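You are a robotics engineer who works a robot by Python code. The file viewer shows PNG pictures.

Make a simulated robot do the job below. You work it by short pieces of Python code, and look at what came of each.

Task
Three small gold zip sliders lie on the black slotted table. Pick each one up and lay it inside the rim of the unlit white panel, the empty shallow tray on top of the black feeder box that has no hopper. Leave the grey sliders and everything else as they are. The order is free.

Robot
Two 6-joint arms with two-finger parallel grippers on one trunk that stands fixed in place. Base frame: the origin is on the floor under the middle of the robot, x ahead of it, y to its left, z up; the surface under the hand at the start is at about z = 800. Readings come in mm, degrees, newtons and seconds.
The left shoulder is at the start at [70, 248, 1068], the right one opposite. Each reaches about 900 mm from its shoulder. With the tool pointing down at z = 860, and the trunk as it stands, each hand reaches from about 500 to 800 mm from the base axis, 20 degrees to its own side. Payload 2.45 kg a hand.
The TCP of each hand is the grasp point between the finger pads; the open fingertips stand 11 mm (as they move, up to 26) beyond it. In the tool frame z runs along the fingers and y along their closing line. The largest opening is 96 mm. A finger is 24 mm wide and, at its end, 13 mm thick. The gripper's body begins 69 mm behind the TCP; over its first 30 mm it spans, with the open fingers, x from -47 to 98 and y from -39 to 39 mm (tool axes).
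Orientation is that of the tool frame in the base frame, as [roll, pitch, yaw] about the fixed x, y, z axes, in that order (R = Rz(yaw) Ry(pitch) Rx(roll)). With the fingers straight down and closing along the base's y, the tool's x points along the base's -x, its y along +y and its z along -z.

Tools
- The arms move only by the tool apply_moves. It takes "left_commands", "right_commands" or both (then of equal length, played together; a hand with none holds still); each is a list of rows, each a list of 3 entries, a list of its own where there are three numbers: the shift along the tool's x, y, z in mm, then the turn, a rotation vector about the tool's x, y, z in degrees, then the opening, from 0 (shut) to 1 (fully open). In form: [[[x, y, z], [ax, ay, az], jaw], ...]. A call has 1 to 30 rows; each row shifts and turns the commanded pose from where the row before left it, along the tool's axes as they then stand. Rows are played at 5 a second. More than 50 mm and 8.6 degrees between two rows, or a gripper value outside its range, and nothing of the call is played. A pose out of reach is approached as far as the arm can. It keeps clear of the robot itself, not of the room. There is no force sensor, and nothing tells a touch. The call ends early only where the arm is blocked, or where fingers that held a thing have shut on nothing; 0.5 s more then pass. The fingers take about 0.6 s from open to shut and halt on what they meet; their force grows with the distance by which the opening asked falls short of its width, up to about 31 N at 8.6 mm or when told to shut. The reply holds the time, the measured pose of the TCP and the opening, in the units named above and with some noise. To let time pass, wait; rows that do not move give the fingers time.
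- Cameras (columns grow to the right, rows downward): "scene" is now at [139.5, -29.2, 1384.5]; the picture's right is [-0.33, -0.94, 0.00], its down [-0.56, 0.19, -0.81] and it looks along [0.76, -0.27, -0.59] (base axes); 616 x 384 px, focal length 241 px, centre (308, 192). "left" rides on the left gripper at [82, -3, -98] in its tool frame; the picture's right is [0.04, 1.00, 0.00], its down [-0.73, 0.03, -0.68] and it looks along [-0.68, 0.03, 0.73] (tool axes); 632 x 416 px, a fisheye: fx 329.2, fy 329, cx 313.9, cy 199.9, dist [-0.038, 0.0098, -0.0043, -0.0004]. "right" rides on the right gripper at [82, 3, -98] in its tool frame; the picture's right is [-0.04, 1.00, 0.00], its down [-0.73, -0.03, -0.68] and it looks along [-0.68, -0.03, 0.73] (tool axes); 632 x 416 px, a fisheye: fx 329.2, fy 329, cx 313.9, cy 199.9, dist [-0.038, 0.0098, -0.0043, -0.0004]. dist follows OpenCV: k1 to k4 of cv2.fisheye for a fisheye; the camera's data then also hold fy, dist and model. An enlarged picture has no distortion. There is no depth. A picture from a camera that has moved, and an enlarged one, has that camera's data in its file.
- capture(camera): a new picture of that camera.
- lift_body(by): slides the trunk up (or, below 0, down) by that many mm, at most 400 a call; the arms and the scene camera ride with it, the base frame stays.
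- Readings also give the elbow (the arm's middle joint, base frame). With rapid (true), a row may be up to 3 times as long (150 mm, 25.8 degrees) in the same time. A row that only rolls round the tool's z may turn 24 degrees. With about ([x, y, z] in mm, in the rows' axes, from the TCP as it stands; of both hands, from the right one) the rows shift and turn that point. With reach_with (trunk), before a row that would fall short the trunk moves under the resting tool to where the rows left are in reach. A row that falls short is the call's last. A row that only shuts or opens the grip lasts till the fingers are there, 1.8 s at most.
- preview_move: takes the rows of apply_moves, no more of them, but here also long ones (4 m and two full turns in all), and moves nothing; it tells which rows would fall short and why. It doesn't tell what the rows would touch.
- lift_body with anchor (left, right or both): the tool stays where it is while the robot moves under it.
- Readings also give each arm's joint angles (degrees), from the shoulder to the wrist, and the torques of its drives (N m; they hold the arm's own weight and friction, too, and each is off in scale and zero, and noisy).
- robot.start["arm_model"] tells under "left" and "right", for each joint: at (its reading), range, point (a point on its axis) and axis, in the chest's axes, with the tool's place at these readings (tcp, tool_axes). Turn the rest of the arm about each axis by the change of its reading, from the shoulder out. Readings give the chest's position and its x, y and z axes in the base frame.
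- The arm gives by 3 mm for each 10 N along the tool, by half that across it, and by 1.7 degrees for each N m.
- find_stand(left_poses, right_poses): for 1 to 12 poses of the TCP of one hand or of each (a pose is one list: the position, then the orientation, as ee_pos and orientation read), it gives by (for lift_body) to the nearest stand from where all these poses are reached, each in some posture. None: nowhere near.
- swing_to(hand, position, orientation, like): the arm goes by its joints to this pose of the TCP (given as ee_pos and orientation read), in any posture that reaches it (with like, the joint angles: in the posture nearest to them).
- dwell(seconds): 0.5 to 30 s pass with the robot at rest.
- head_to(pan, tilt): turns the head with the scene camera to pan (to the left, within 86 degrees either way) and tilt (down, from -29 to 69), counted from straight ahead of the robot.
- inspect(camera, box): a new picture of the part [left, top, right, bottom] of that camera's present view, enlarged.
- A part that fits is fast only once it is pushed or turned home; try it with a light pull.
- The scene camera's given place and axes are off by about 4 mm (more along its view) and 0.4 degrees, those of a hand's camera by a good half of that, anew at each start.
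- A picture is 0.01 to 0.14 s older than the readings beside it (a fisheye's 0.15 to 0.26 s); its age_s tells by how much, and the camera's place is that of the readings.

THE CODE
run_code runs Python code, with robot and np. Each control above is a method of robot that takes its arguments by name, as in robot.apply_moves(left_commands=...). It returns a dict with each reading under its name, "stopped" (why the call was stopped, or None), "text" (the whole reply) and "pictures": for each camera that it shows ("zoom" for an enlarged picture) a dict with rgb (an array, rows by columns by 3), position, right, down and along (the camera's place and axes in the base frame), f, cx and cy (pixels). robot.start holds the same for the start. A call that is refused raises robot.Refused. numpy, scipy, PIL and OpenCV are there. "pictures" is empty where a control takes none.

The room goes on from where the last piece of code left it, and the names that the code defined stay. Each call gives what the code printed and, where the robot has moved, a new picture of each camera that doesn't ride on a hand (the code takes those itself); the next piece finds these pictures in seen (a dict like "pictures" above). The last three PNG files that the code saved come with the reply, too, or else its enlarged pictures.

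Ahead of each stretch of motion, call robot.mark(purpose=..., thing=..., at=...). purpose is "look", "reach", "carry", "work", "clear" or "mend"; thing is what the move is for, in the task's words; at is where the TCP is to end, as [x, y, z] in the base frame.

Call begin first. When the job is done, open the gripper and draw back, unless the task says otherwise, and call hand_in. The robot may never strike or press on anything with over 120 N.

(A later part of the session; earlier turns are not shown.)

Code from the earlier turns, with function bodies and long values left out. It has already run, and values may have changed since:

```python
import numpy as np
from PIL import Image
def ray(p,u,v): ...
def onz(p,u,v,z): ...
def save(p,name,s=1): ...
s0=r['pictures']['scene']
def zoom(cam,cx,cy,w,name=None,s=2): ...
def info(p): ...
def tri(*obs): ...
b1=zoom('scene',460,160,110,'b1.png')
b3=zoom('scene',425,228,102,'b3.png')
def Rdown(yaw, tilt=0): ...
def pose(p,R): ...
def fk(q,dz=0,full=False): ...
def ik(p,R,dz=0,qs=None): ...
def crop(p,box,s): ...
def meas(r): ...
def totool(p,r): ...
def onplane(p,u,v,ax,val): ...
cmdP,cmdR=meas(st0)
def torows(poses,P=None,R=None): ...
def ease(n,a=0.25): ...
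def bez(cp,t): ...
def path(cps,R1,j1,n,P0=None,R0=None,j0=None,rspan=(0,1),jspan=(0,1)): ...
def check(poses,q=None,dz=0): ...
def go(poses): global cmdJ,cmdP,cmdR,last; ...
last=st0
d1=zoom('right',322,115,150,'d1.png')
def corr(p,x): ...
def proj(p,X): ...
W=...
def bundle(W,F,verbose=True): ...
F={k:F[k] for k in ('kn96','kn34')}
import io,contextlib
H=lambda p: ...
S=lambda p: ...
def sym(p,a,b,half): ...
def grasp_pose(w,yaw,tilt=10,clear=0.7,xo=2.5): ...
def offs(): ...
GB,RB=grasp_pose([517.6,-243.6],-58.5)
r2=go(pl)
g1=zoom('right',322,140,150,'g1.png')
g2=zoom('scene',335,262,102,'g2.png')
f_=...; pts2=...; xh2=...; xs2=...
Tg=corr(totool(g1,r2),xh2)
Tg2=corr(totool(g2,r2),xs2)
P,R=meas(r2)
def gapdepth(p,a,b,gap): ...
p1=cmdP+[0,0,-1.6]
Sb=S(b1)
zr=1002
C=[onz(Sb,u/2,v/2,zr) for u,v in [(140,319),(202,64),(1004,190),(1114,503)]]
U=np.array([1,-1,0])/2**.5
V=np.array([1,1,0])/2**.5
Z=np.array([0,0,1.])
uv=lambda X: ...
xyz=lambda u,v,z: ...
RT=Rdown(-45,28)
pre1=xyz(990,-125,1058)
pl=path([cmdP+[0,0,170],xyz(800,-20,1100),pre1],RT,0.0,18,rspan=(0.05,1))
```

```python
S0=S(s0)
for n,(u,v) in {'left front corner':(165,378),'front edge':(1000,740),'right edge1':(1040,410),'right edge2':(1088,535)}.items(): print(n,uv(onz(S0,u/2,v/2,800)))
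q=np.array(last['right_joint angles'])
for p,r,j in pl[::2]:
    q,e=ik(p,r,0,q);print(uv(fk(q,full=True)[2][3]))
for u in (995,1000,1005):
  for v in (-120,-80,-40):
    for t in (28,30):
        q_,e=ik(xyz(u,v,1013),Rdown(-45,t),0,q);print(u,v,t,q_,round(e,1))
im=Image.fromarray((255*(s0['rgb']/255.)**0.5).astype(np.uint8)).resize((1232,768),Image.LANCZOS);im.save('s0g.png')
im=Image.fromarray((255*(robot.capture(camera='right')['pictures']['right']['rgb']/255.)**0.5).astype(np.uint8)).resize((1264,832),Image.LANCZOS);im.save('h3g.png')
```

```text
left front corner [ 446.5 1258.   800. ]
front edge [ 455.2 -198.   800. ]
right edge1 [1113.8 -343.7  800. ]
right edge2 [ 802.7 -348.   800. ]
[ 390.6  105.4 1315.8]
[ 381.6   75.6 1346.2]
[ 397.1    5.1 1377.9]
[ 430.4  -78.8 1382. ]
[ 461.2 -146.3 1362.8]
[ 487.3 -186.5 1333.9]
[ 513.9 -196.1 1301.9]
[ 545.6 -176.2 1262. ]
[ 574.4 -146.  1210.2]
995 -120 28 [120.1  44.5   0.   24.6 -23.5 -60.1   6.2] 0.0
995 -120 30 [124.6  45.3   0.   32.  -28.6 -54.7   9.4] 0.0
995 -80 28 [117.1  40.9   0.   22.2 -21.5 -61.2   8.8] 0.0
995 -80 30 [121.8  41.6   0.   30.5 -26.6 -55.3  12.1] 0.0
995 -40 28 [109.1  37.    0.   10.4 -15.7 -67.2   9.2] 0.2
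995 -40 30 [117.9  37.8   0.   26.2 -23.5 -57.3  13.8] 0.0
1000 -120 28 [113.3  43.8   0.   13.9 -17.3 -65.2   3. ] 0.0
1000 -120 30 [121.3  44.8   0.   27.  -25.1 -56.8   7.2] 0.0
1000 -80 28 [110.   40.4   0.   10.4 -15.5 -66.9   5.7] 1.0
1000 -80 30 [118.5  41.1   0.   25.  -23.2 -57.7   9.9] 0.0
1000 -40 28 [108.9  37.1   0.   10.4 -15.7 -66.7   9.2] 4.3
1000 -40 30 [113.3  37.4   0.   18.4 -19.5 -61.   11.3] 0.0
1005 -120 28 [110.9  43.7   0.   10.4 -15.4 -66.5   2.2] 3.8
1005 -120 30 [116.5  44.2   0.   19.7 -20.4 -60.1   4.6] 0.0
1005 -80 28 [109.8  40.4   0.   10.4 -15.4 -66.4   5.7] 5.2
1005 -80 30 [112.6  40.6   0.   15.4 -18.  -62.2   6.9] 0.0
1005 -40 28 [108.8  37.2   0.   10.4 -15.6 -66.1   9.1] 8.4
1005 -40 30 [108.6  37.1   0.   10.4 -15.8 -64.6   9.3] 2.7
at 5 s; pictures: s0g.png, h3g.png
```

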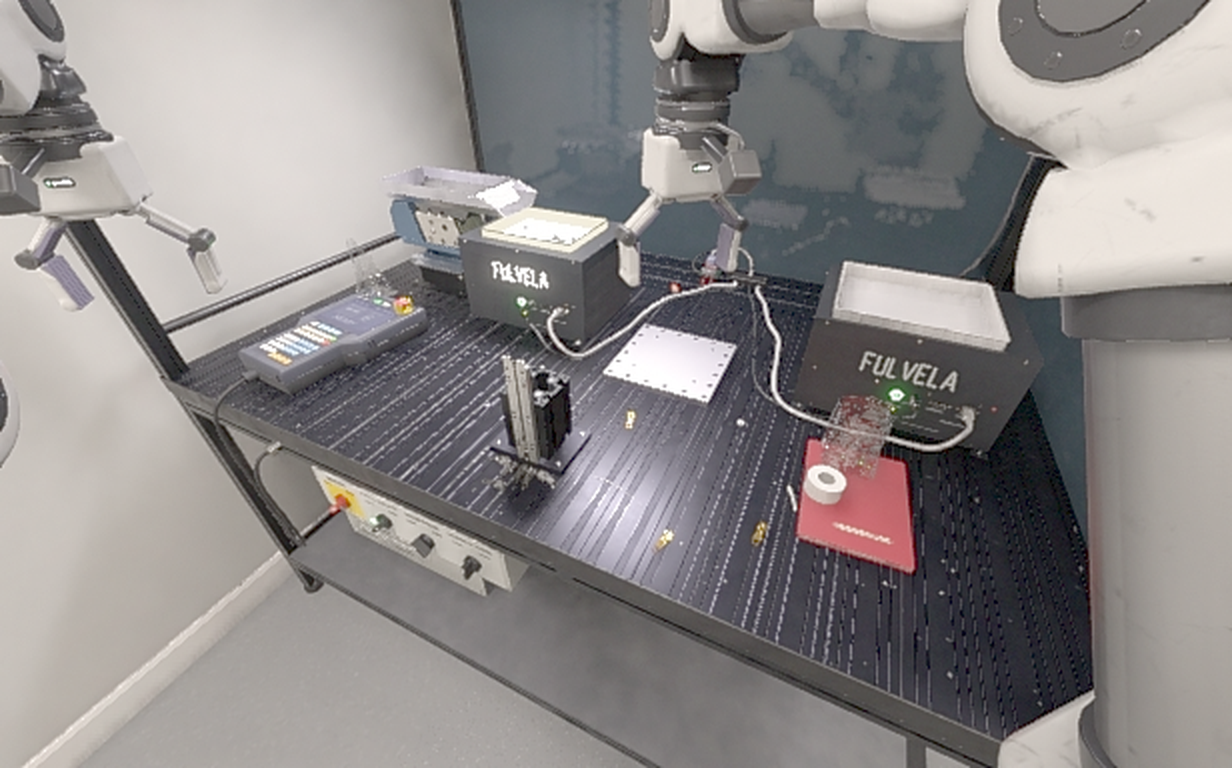

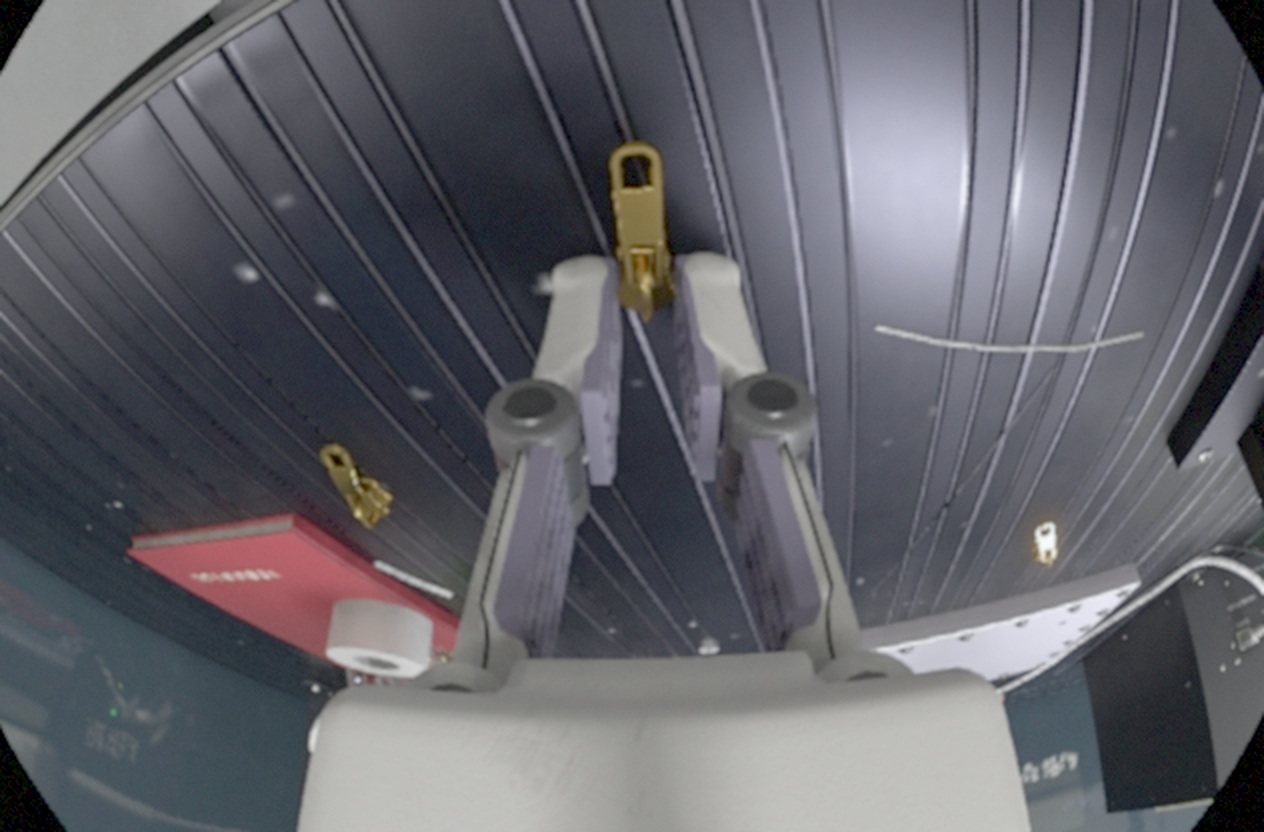

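```python
RT=Rdown(-45,30)
pre1=xyz(990,-102,1052)
pl=path([cmdP+[0,0,170],xyz(860,60,1100),pre1],RT,0.0,19,rspan=(0.05,0.95))
check(pl)
def elb(pl):
    q=np.array(last['right_joint angles'])
    for p,r,j in pl:
        q,e=ik(p,r,0,q);print('tcp',uv(p),'tab',uv(p+r.apply([40,0,18])),'elbow',uv(fk(q,full=True)[2][3]))
elb(pl)
```

```text
[ 517.9 -244.6  836.2] 10 0.0 0.0 [135.8  -7.3   0.  113.4 -12.5 -18.1  75.3] 0.0
[ 518.9 -247.2  854.1] 18 0.0 0.0 [138.1  -6.7   0.  113.4 -11.6 -20.4  73.6] 0.0
[ 522.  -255.   878.6] 26 0.9 0.0 [141.2  -5.5   0.  113.3 -13.3 -23.1  73.5] 0.0
[ 528.1 -270.7  907.6] 34 1.4 0.0 [144.4  -2.9   0.  112.3 -17.7 -26.8  74.2] 0.0
[ 537.6 -296.3  938.2] 41 1.7 0.0 [147.3   1.5   0.  110.3 -23.8 -31.2  75. ] 0.0
[ 548.8 -327.9  965.4] 43 1.8 0.0 [149.4   6.6   0.  107.4 -30.  -35.8  74.9] 0.0
[ 560.4 -362.7  988.2] 43 1.8 0.0 [150.8  11.7   0.  103.8 -35.3 -40.   73.5] 0.0
[ 572.1 -399.6 1007.4] 43 1.8 0.0 [151.5  16.5   0.   99.6 -39.7 -43.8  71. ] 0.0
[ 583.4 -438.  1023.4] 43 1.8 0.0 [151.7  21.    0.   95.  -43.2 -47.   67.4] 0.0
[ 594.  -477.7 1036.7] 43 1.8 0.0 [151.4  25.    0.   89.8 -45.8 -49.6  63. ] 0.0
[ 603.9 -518.4 1047.3] 43 1.8 0.0 [150.5  28.6   0.   84.1 -47.5 -51.6  57.9] 0.0
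[ 612.7 -559.9 1055.3] 43 1.8 0.0 [149.1  31.8   0.   77.8 -48.3 -52.9  52. ] 0.0
[ 620.2 -602.1 1060.8] 43 1.8 0.0 [147.   34.7   0.   70.9 -48.  -53.7  45.3] 0.0
[ 625.9 -644.8 1063.5] 43 1.8 0.0 [144.1  37.1   0.   63.2 -46.5 -54.2  38. ] 0.0
[ 629.4 -685.7 1063.2] 41 1.7 0.0 [140.5  39.2   0.   55.  -43.5 -54.5  30.2] 0.0
[ 630.5 -719.  1060.8] 33 1.4 0.0 [136.7  40.8   0.   47.5 -39.8 -55.   23.2] 0.0
[ 630.  -744.5 1057.4] 26 0.9 0.0 [132.9  41.9   0.   40.5 -35.7 -55.9  17.4] 0.0
[ 628.9 -762.2 1054.2] 18 0.0 0.0 [128.7  42.4   0.   33.4 -31.2 -58.   12.6] 0.0
[ 627.9 -772.2 1052. ] 10 0.0 0.0 [125.6  42.6   0.   28.4 -28.1 -59.8   9.8] 0.0
every row is in reach
tcp [539.2 193.2 836.2] tab [503.9 201.5 811.5] elbow [ 390.9  105.9 1315.1]
tcp [541.8 192.1 854.1] tab [506.5 200.3 829.4] elbow [ 386.3   96.4 1326.8]
tcp [549.4 188.8 878.6] tab [514.4 196.7 853.4] elbow [ 382.2   81.2 1341.6]
tcp [564.9 182.  907.6] tab [530.3 189.4 881.6] elbow [ 384.    58.2 1356.8]
tcp [589.6 170.6 938.2] tab [555.6 177.4 911.5] elbow [ 393.9   27.5 1369.1]
tcp [619.9 156.2 965.4] tab [586.4 162.3 937.7] elbow [ 408.7   -4.6 1375.1]
tcp [652.7 139.9 988.2] tab [619.9 145.3 959.7] elbow [ 425.2  -34.8 1375.5]
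tcp [ 687.1  122.  1007.4] tab [654.8 126.8 978. ] elbow [ 441.5  -62.  1371.3]
tcp [ 722.2  102.8 1023.4] tab [690.7 107.  993.2] elbow [ 457.2  -85.4 1363.6]
tcp [ 757.9   82.2 1036.7] tab [ 727.1   85.8 1005.6] elbow [ 472.1 -105.  1353.5]
tcp [ 793.6   60.4 1047.3] tab [ 763.6   63.4 1015.5] elbow [ 486.3 -120.7 1341.3]
tcp [ 829.2   37.3 1055.3] tab [ 799.9   39.7 1022.7] elbow [ 500.  -132.6 1327.5]
tcp [ 864.3   12.8 1060.8] tab [ 835.8   14.6 1027.4] elbow [ 513.6 -140.9 1311.9]
tcp [ 898.6  -13.4 1063.5] tab [ 871.   -12.1 1029.4] elbow [ 527.3 -145.8 1294.2]
tcp [ 929.9  -39.8 1063.2] tab [ 903.1  -39.1 1028.5] elbow [ 540.9 -147.6 1274.5]
tcp [ 954.2  -62.6 1060.8] tab [ 928.1  -62.3 1025.6] elbow [ 552.5 -147.  1255.4]
tcp [ 971.9  -81.  1057.4] tab [ 946.3  -81.  1021.8] elbow [ 562.4 -144.7 1237.1]
tcp [ 983.6  -94.3 1054.2] tab [ 958.   -94.3 1018.6] elbow [ 571.1 -139.4 1218.8]
tcp [ 990. -102. 1052.] tab [ 964.4 -102.  1016.4] elbow [ 576.7 -135.5 1205.3]
at 5 s; pictures: scene
```

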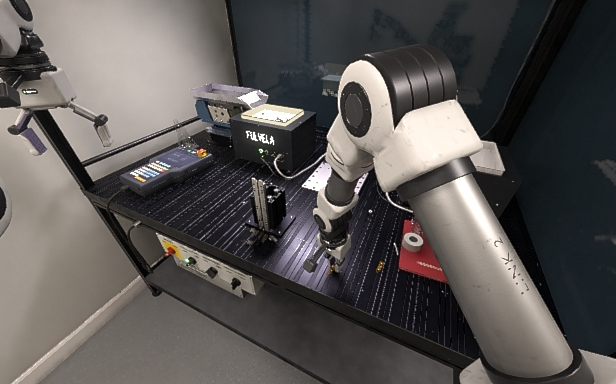

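```python
robot.mark(purpose='carry',thing='first gold zip slider',at=[float(x) for x in xyz(997,-102,1013)])
r4=go(pl)
h4=robot.capture(camera='right')['pictures']['right'];save(h4,'h4.png',2)
k1=zoom('right',322,140,150,'k1.png')
k2=zoom('scene',460,150,110,'k2.png')
```

```text
stopped None t 8.9 pos [ 627.5 -773.9 1051.6] err [-0.4 -1.7 -0.4] rot err [ 0.3  0.2 -0.3] grip 13.9 q [128.0, 43.2, 0.0, 30.7, -30.1, -59.5, 10.7] tq [18.52, -12.07, 0.09, -7.83, -0.15, 0.65, -0.02] chest [4.3, -1.2, 1067.7]
at 9 s; pictures: scene, h4.png, k1.png, k2.png
```

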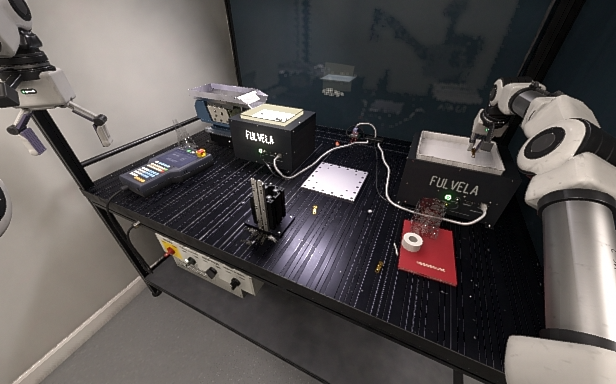

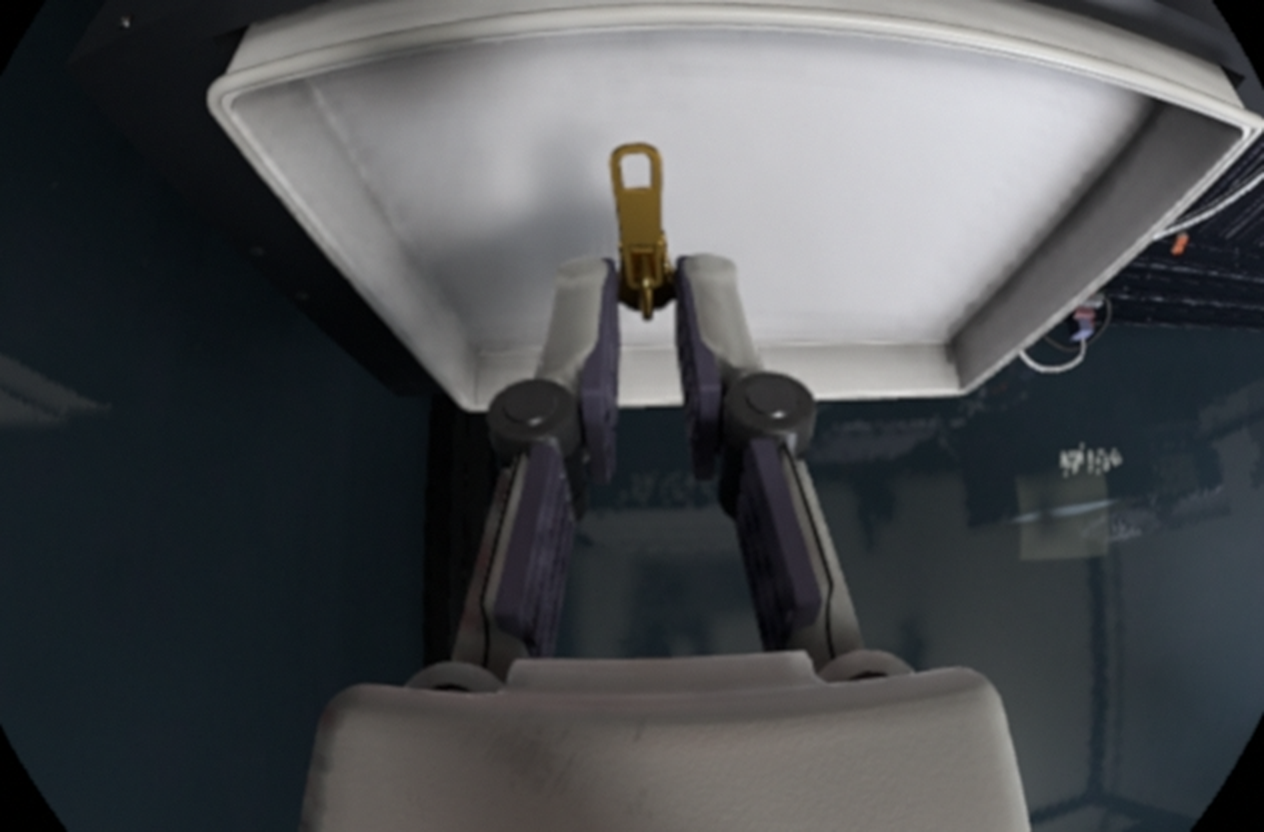

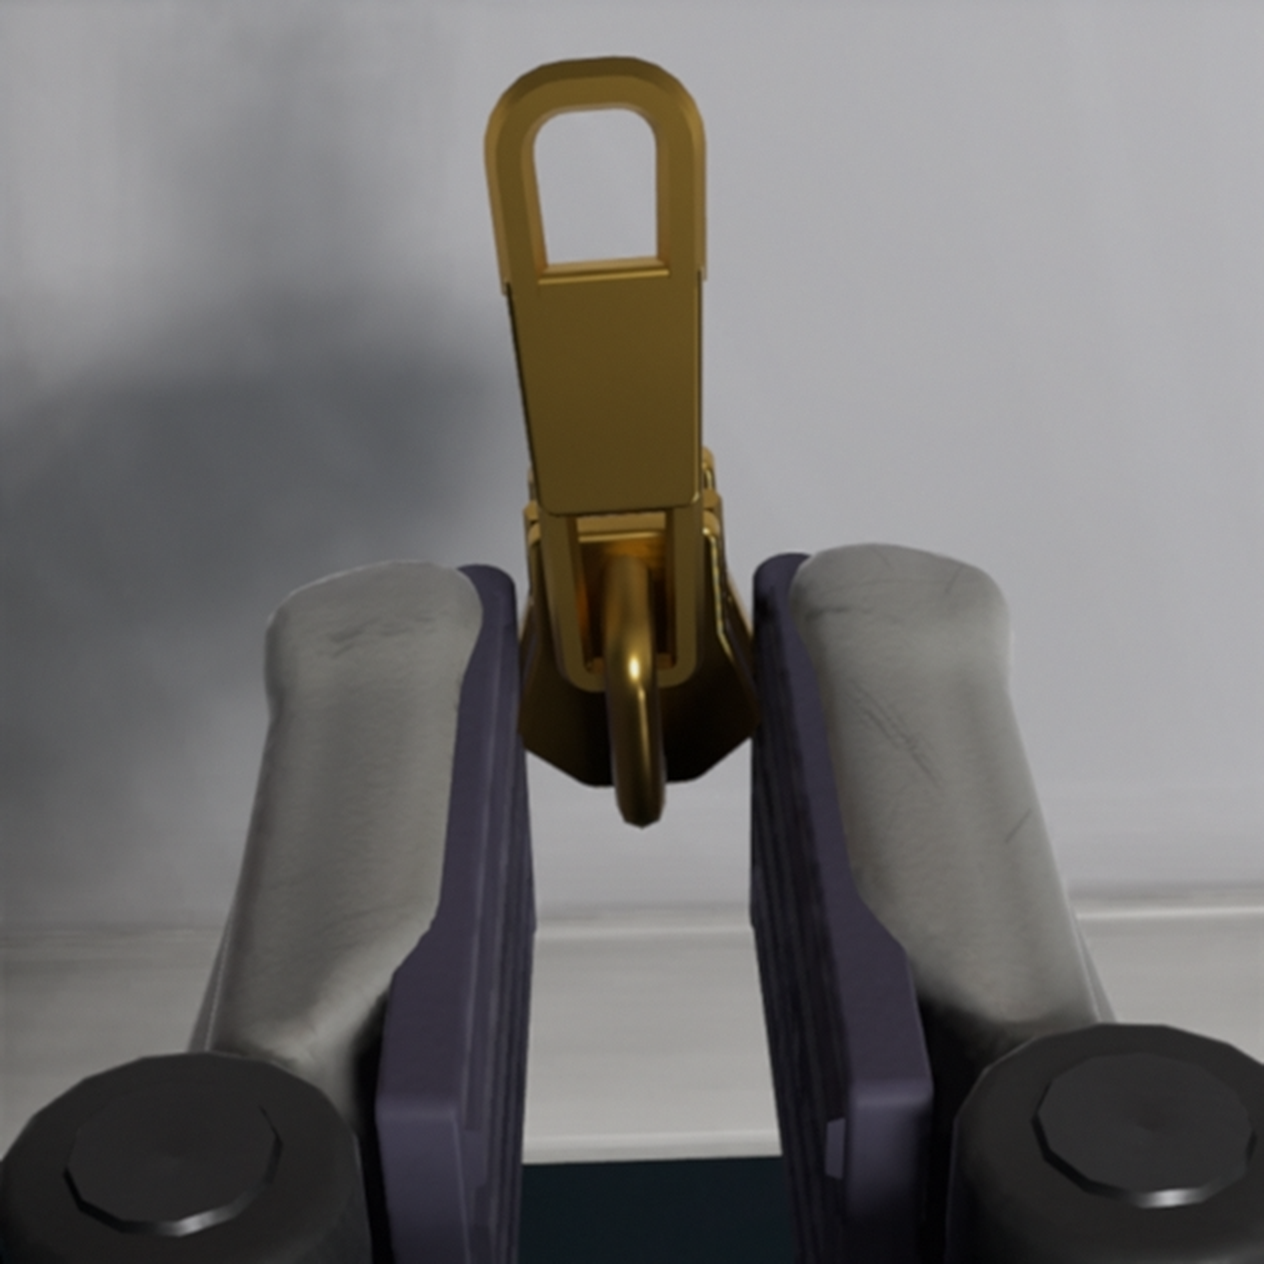

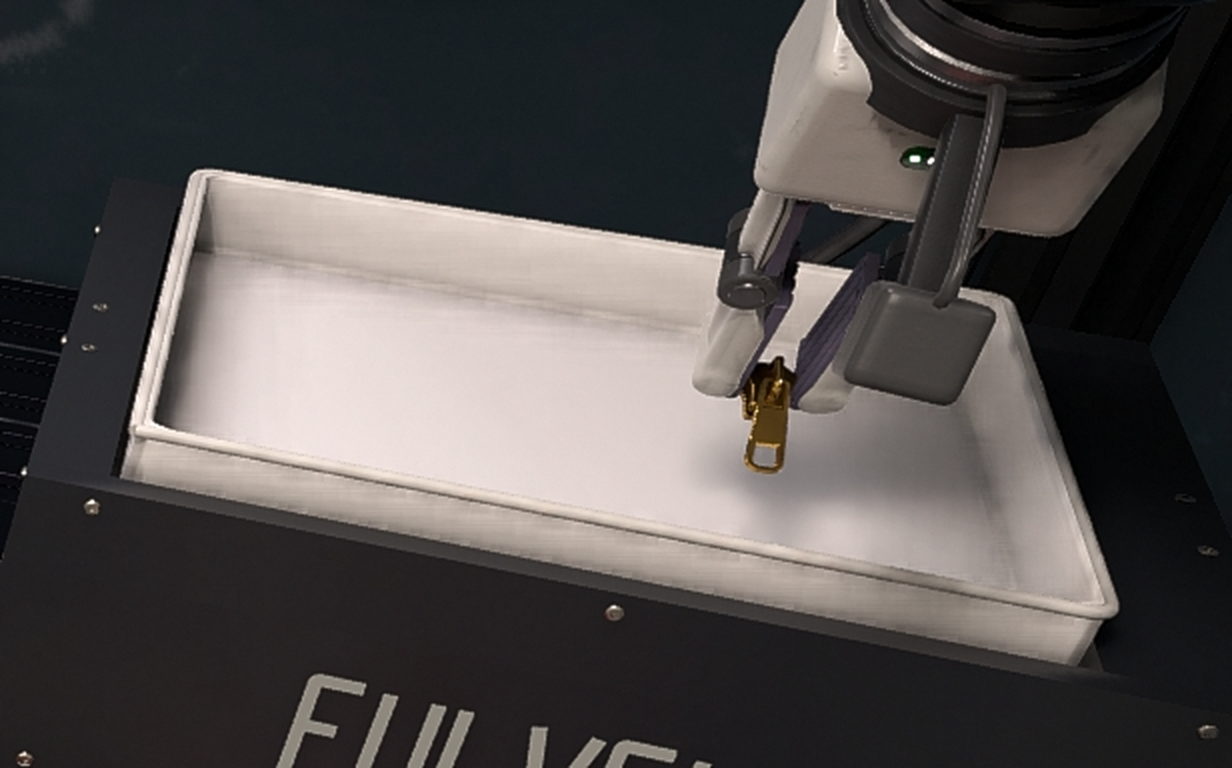

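```python
m1=zoom('right',185,125,240,'m1.png')
m2=zoom('right',520,130,220,'m2.png')
print('tab',uv(tri((H(k1),595/2,72/2),(S(k2),764/2,471/2))[0]),uv(meas(r4)[0]))
```

```text
tab [ 973.2 -103.6 1011.7] [ 990.9 -103.5 1051.6]
at 9 s; pictures: m1.png, m2.png
```

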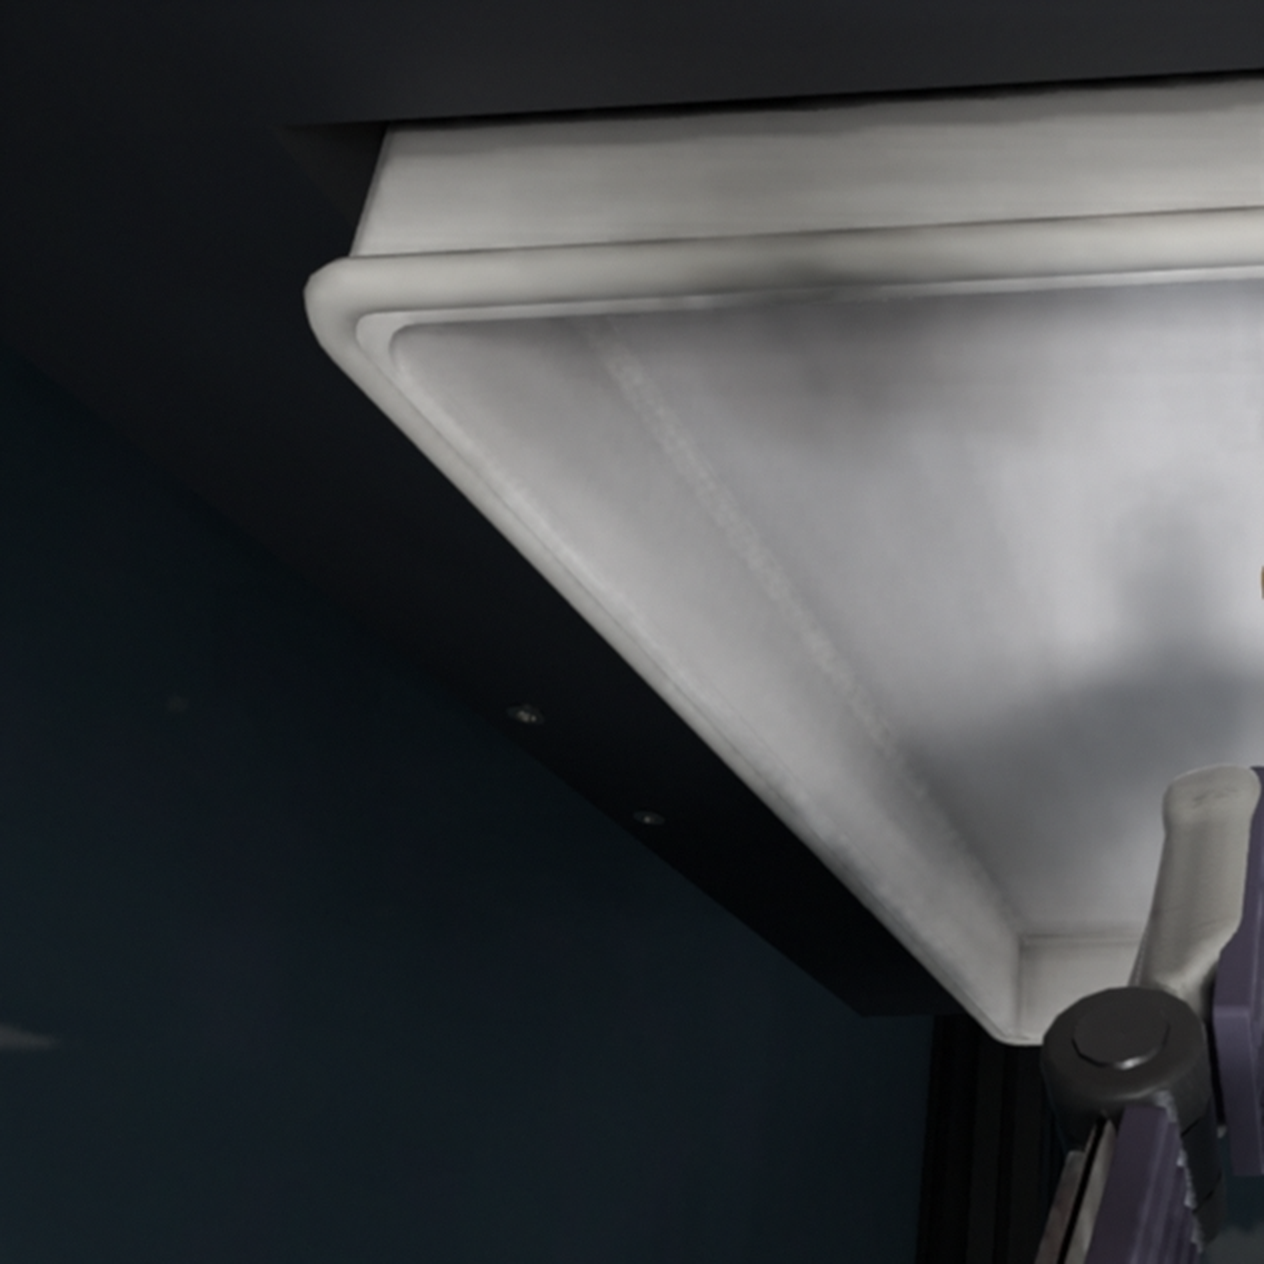

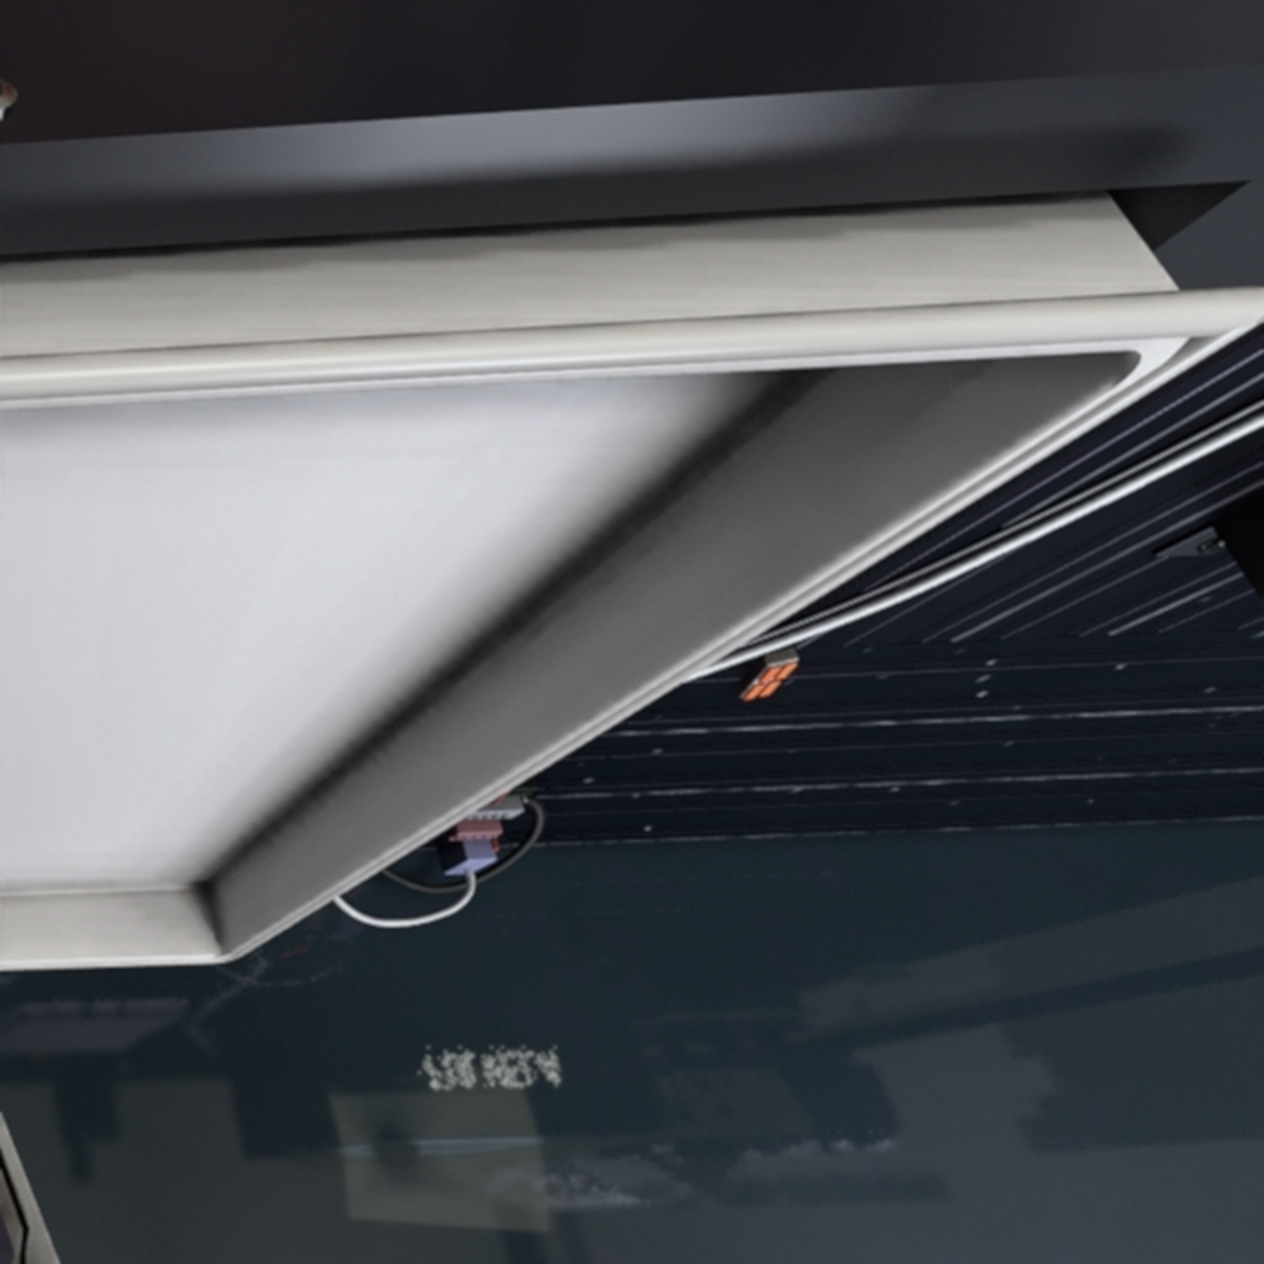

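```python
M1,M2=H(m1),H(m2)
for n,p,a,b in [('floor FR',M1,(1020,934),(955,267)),('rim FR',M1,(1012,1041),(1004,190)),('rim NR',M1,(333,300),(1114,503)),('screw',M1,(525,715),(1208,443)),('screw',M1,(649,819),(1185,391)),('rim FL',M2,(230,958),(202,64)),('floor FL',M2,(206,886),(207,143))]:
    X,e=tri((p,a[0]/2,a[1]/2),(Sb,b[0]/2,b[1]/2));print(n,uv(X),e)
for z in (980,978,976,974,972):
    print(z,'R',uv(onz(M1,620/2,360/2,z)),uv(onz(M1,820/2,645/2,z)),'L',uv(onz(M2,795/2,378/2,z)),uv(onz(M2,450/2,675/2,z)),'far',uv(onz(H(k1),640/2,928/2,z)),'scene',uv(onz(Sb,1010/2,470/2,z)),uv(onz(Sb,600/2,209/2,z)))
print('rim in',uv(onz(M1,500/2,485/2,1002)),uv(onz(M2,900/2,517/2,1002)),uv(onz(M1,900/2,293/2,1002)),uv(onz(H(k1),640/2,1138/2,1002)))
```

```text
floor FR [1078.9 -161.9 1008.6] [0.6, 0.6]
rim FR [1145.4 -181.3 1009.9] [0.3, 0.3]
rim NR [ 948.8 -188.5 1001.7] [0.2, 0.2]
screw [1029.6 -228.2  989.2] [0.9, 0.9]
screw [1062.6 -227.1  989.9] [1.1, 1.1]
rim FL [1170.3   61.5  999.7] [0.3, 0.3]
floor FL [1159.7   52.3  975.6] [0.8, 0.8]
980 R [ 975.5 -182.6  980. ] [1028.7 -182.3  980. ] L [969.6  44.1 980. ] [1036.3   45.2  980. ] far [1152.4 -103.   980. ] scene [1004.  -178.9  980. ] [1147.9  -74.1  980. ]
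978 R [ 977.3 -184.   978. ] [1031.4 -183.7  978. ] L [971.2  46.7 978. ] [1039.1   47.8  978. ] far [1157.3 -103.   978. ] scene [1008.4 -180.2  978. ] [1153.   -74.9  978. ]
976 R [ 979.  -185.4  976. ] [1034.1 -185.1  976. ] L [972.9  49.3 976. ] [1041.9   50.4  976. ] far [1162.2 -102.9  976. ] scene [1012.8 -181.5  976. ] [1158.1  -75.7  976. ]
974 R [ 980.8 -186.8  974. ] [1036.8 -186.4  974. ] L [974.6  51.9 974. ] [1044.8   53.   974. ] far [1167.1 -102.9  974. ] scene [1017.2 -182.8  974. ] [1163.2  -76.4  974. ]
972 R [ 982.6 -188.2  972. ] [1039.5 -187.8  972. ] L [976.3  54.4 972. ] [1047.6   55.6  972. ] far [1171.9 -102.9  972. ] scene [1021.6 -184.1  972. ] [1168.3  -77.2  972. ]
rim in [ 970.3 -188.7 1002. ] [ 972.9   53.3 1002. ] [ 950.5 -139.4 1002. ] [1163.  -103.6 1002. ]
at 9 s; pictures: none, as the robot has not moved
```

```python
RP=Rdown(-45,27.5);PL1=xyz(995,-103,1010.5)
oP,oR=offs()
pl=path([PL1-oP],oR.inv()*RP,0.0,4)
check(pl)
robot.mark(purpose='carry',thing='first gold zip slider',at=[float(x) for x in PL1])
r5=go(pl)
n1=zoom('right',322,140,150,'n1.png')
n2=zoom('scene',465,155,102,'n2.png')
```

```text
[ 628.5 -772.6 1044.5] 8 0.4 0.0 [124.6  42.7   0.   28.  -27.3 -59.7   9.4] 0.0
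[ 629.5 -773.4 1031.4] 13 0.7 0.0 [122.7  42.9   0.   27.  -25.9 -59.7   8.8] 0.0
[ 630.6 -774.2 1018.4] 13 0.7 0.0 [120.6  42.9   0.   25.7 -24.2 -59.9   8. ] 0.0
[ 631.2 -774.7 1010.9] 8 0.4 0.0 [119.3  43.    0.   24.8 -23.1 -60.1   7.5] 0.0
every row is in reach
stopped None t 10.3 pos [ 630.2 -777.8 1009.7] err [-1.  -3.1 -1.2] rot err [ 0.1  0.2 -0.2] grip 13.9 q [122.6, 43.8, 0.0, 28.9, -26.2, -58.6, 8.9] tq [19.46, -10.59, 0.26, -7.57, -0.16, 0.62, -0.06] chest [4.2, -1.2, 1067.7]
at 10 s; pictures: scene, n1.png, n2.png
```

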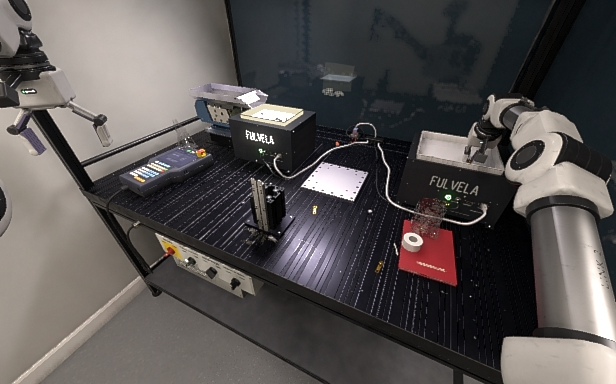

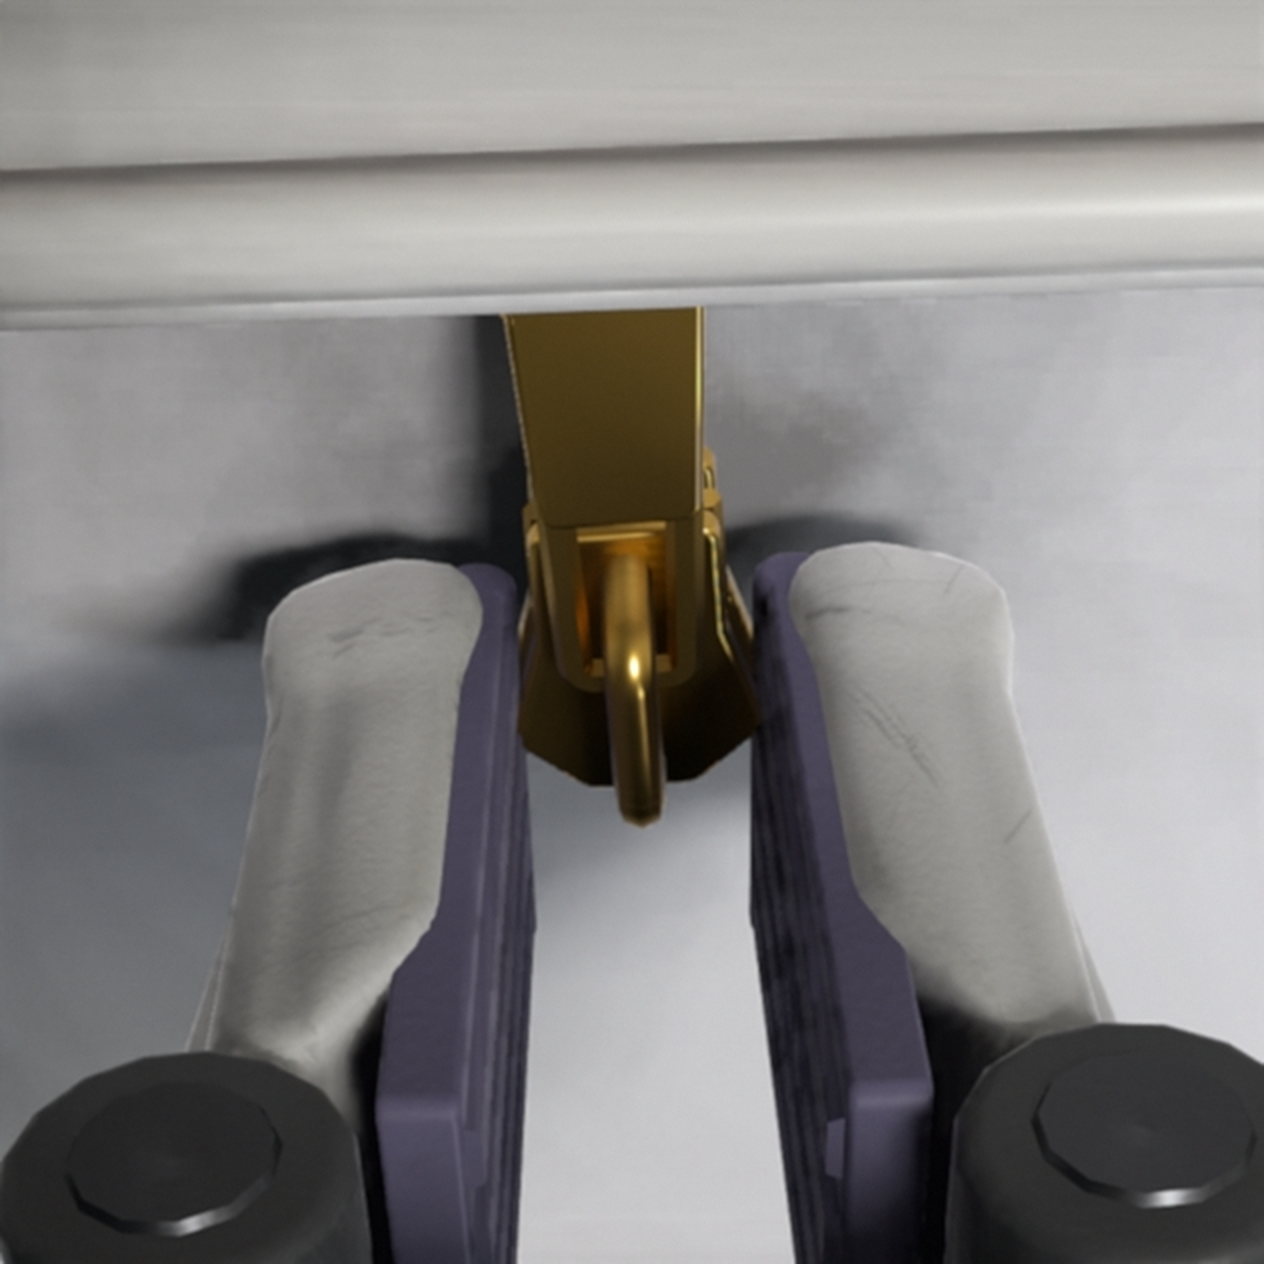

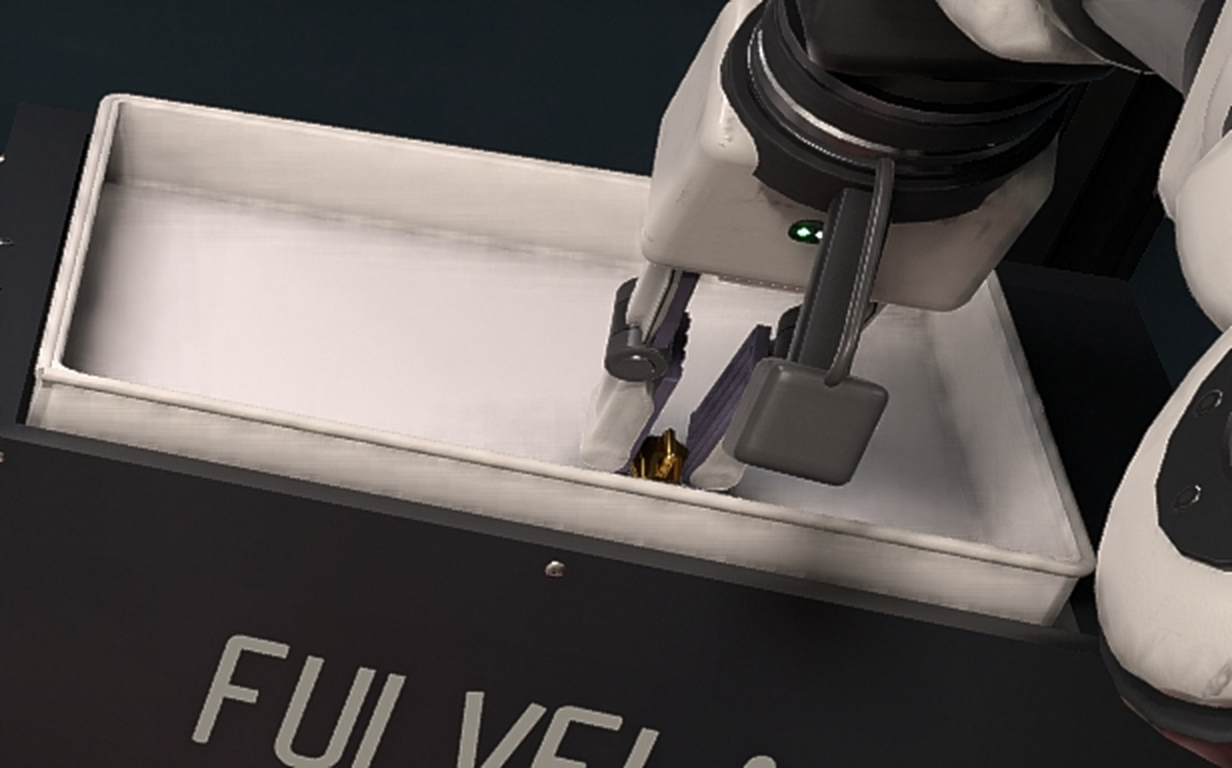

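```python
robot.mark(purpose='clear',thing='first gold zip slider',at=[float(x) for x in PL1])
r6=go([(cmdP,cmdR,0.30)])
n3=zoom('right',322,140,150,'n3.png')
GC,RC=grasp_pose([484.0,-378.4],-54.8)
preC=GC+RC.apply([0,0,-45])
pl=path([cmdP+xyz(-25,0,110),xyz(800,70,1110),preC+RC.apply([0,0,-170]),preC],RC,0.30,17,rspan=(0.12,0.95))
check(pl);elb(pl)
```

```text
stopped None t 11.0 pos [ 630.5 -777.6 1009.7] err [-0.7 -2.9 -1.2] rot err [ 0.1  0.3 -0.1] grip 28.5 q [122.3, 43.7, 0.0, 28.4, -25.8, -58.9, 8.6] tq [18.47, -11.87, 0.21, -8.04, -0.12, 0.73, -0.02] chest [4.3, -1.2, 1067.7]
[ 629.4 -772.1 1021.4] 11 0.0 0.3 [121.2  42.8   0.   26.  -24.5 -60.5   8.1] 0.0
[ 626.5 -763.2 1038.7] 20 0.0 0.3 [125.9  42.6   0.   30.7 -28.4 -60.1  10.6] 0.0
[ 622.1 -743.  1058. ] 28 0.0 0.3 [133.1  42.1   0.   39.8 -34.9 -58.7  16. ] 0.0
[ 615.7 -710.2 1073.8] 37 1.1 0.3 [140.1  41.1   0.   49.7 -40.9 -58.4  23.5] 0.0
[ 606.8 -668.8 1082.9] 43 1.8 0.3 [146.1  39.5   0.   59.7 -45.4 -58.8  31.8] 0.0
[ 596.2 -626.6 1085.1] 44 1.8 0.3 [150.8  37.8   0.   68.8 -48.2 -58.9  39.7] 0.0
[ 583.8 -584.8 1082.3] 44 1.8 0.3 [154.3  35.9   0.   77.2 -49.5 -58.5  46.9] 0.0
[ 569.8 -544.2 1074.9] 44 1.8 0.3 [157.   33.8   0.   85.  -49.8 -57.5  53.5] 0.0
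[ 554.4 -505.1 1063.4] 44 1.8 0.3 [158.9  31.5   0.   92.4 -49.5 -55.8  59.7] 0.0
[ 537.7 -468.2 1047.3] 44 1.8 0.3 [160.   29.    0.   99.4 -48.7 -53.1  65.5] 0.0
[ 520.3 -434.3 1026.1] 44 1.8 0.3 [160.3  26.4   0.  106.  -47.9 -49.4  70.9] 0.0
[ 503.1 -405.   998.9] 44 1.8 0.3 [159.4  23.9   0.  112.  -47.7 -44.6  76.3] 0.0
[ 488.4 -382.8  964.9] 43 1.8 0.3 [156.9  22.    0.  116.9 -48.9 -39.1  81.9] 0.0
[ 479.8 -371.7  930.8] 37 1.6 0.3 [153.2  21.3   0.  119.7 -51.8 -34.4  87.1] 0.0
[ 477.1 -368.8  902.8] 28 1.2 0.3 [149.6  21.6   0.  120.4 -55.  -31.3  91.1] 0.0
[ 477.3 -369.6  883.3] 20 0.1 0.3 [146.8  21.9   0.  120.6 -58.9 -29.2  94.8] 0.0
[ 478.2 -370.8  872.6] 11 0.0 0.3 [145.2  22.1   0.  120.4 -61.1 -28.2  96.7] 0.0
every row is in reach
tcp [ 991.  -100.9 1021.4] tab [ 964.  -101.   986.8] elbow [ 583.7 -129.9 1185.8]
tcp [ 982.7  -96.7 1038.7] tab [ 955.7  -96.9 1004.1] elbow [ 576.2 -135.7 1206.5]
tcp [ 965.3  -85.5 1058. ] tab [ 938.3  -85.7 1023.4] elbow [ 562.1 -146.7 1237.4]
tcp [ 937.5  -66.8 1073.8] tab [ 910.   -66.7 1039.7] elbow [ 544.8 -156.6 1267.1]
tcp [ 902.   -43.8 1082.9] tab [ 873.5  -43.1 1049.5] elbow [ 526.6 -164.  1292.9]
tcp [ 864.6  -21.5 1085.1] tab [ 835.2  -20.3 1052.6] elbow [ 509.7 -168.6 1313.3]
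tcp [ 826.4   -0.7 1082.3] tab [ 796.1    1.  1050.6] elbow [ 494.1 -170.1 1330.2]
tcp [ 787.7   18.1 1074.9] tab [ 756.6   20.4 1044.1] elbow [ 479.5 -168.6 1344.7]
tcp [ 749.2   34.8 1063.4] tab [ 717.3   37.7 1033.4] elbow [ 466.  -164.  1357.2]
tcp [ 711.3   49.1 1047.3] tab [ 678.6   52.6 1018.3] elbow [ 453.8 -156.  1367.8]
tcp [ 675.    60.8 1026.1] tab [641.6  64.8 998. ] elbow [ 444.  -144.3 1376. ]
tcp [642.2  69.4 998.9] tab [608.   74.  971.7] elbow [ 438.7 -128.7 1380.2]
tcp [616.   74.7 964.9] tab [581.2  79.9 938.7] elbow [ 441.4 -109.7 1377.8]
tcp [602.1  76.5 930.8] tab [566.8  82.3 905.4] elbow [ 452.8  -92.7 1368.1]
tcp [598.1  76.6 902.8] tab [562.4  82.7 878.1] elbow [ 466.9  -80.9 1355.1]
tcp [598.8  76.2 883.3] tab [563.1  82.4 858.6] elbow [ 477.4  -72.9 1344.4]
tcp [600.3  75.9 872.6] tab [564.6  82.1 847.9] elbow [ 483.6  -68.9 1337.7]
at 11 s; pictures: scene, n3.png
```

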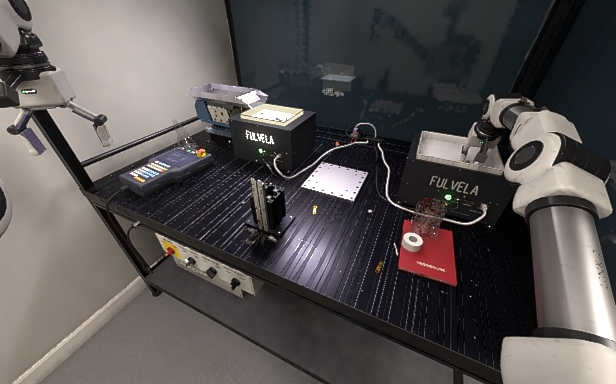

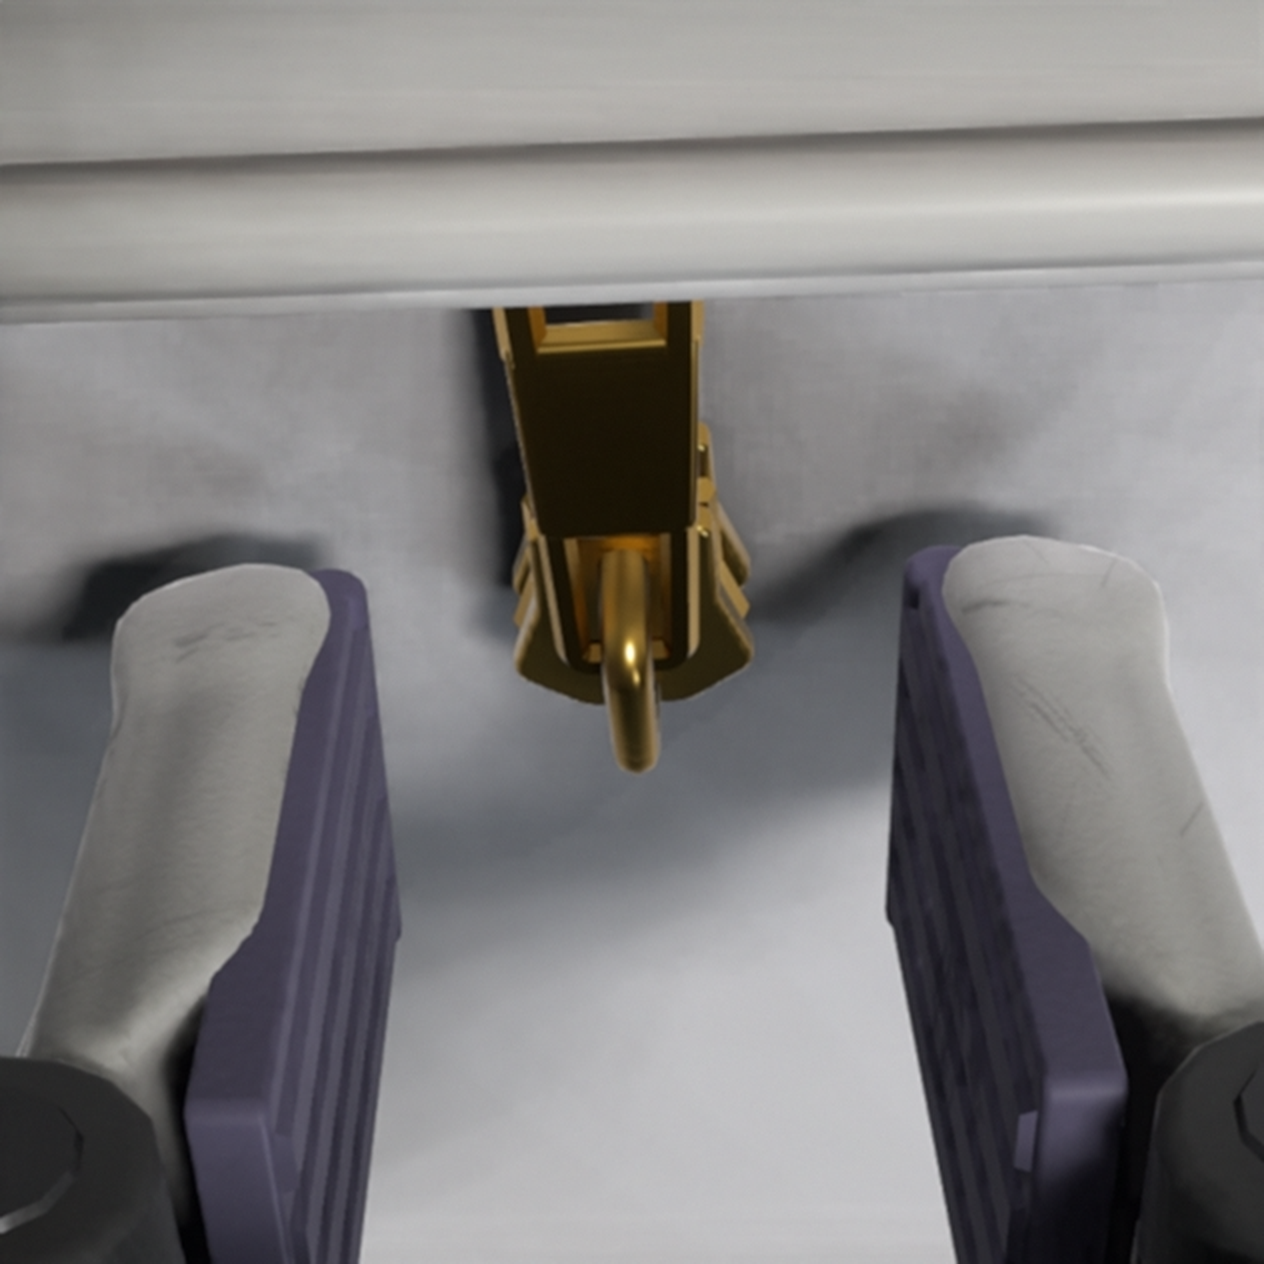

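```python
pl=path([cmdP+xyz(-22,5,100),xyz(810,85,1090),preC+RC.apply([0,0,-160]),preC],RC,0.30,17,rspan=(0.12,0.95))
robot.mark(purpose='reach',thing='second gold zip slider',at=[float(x) for x in GC])
r7=go(pl)
o1=zoom('right',322,115,150,'o1.png')
h7=robot.capture(camera='right')['pictures']['right'];save(h7,'h7.png',2)
```

```text
stopped None t 15.8 pos [ 475.7 -369.   873.6] err [-2.5  1.8  1. ] rot err [ 0.3  0.2 -0.3] grip 28.5 q [146.7, 22.8, 0.0, 121.8, -61.9, -28.8, 97.7] tq [15.35, -6.86, 0.15, -4.29, -0.16, 0.1, -0.12] chest [4.7, -0.8, 1067.7]
at 16 s; pictures: scene, o1.png, h7.png
```

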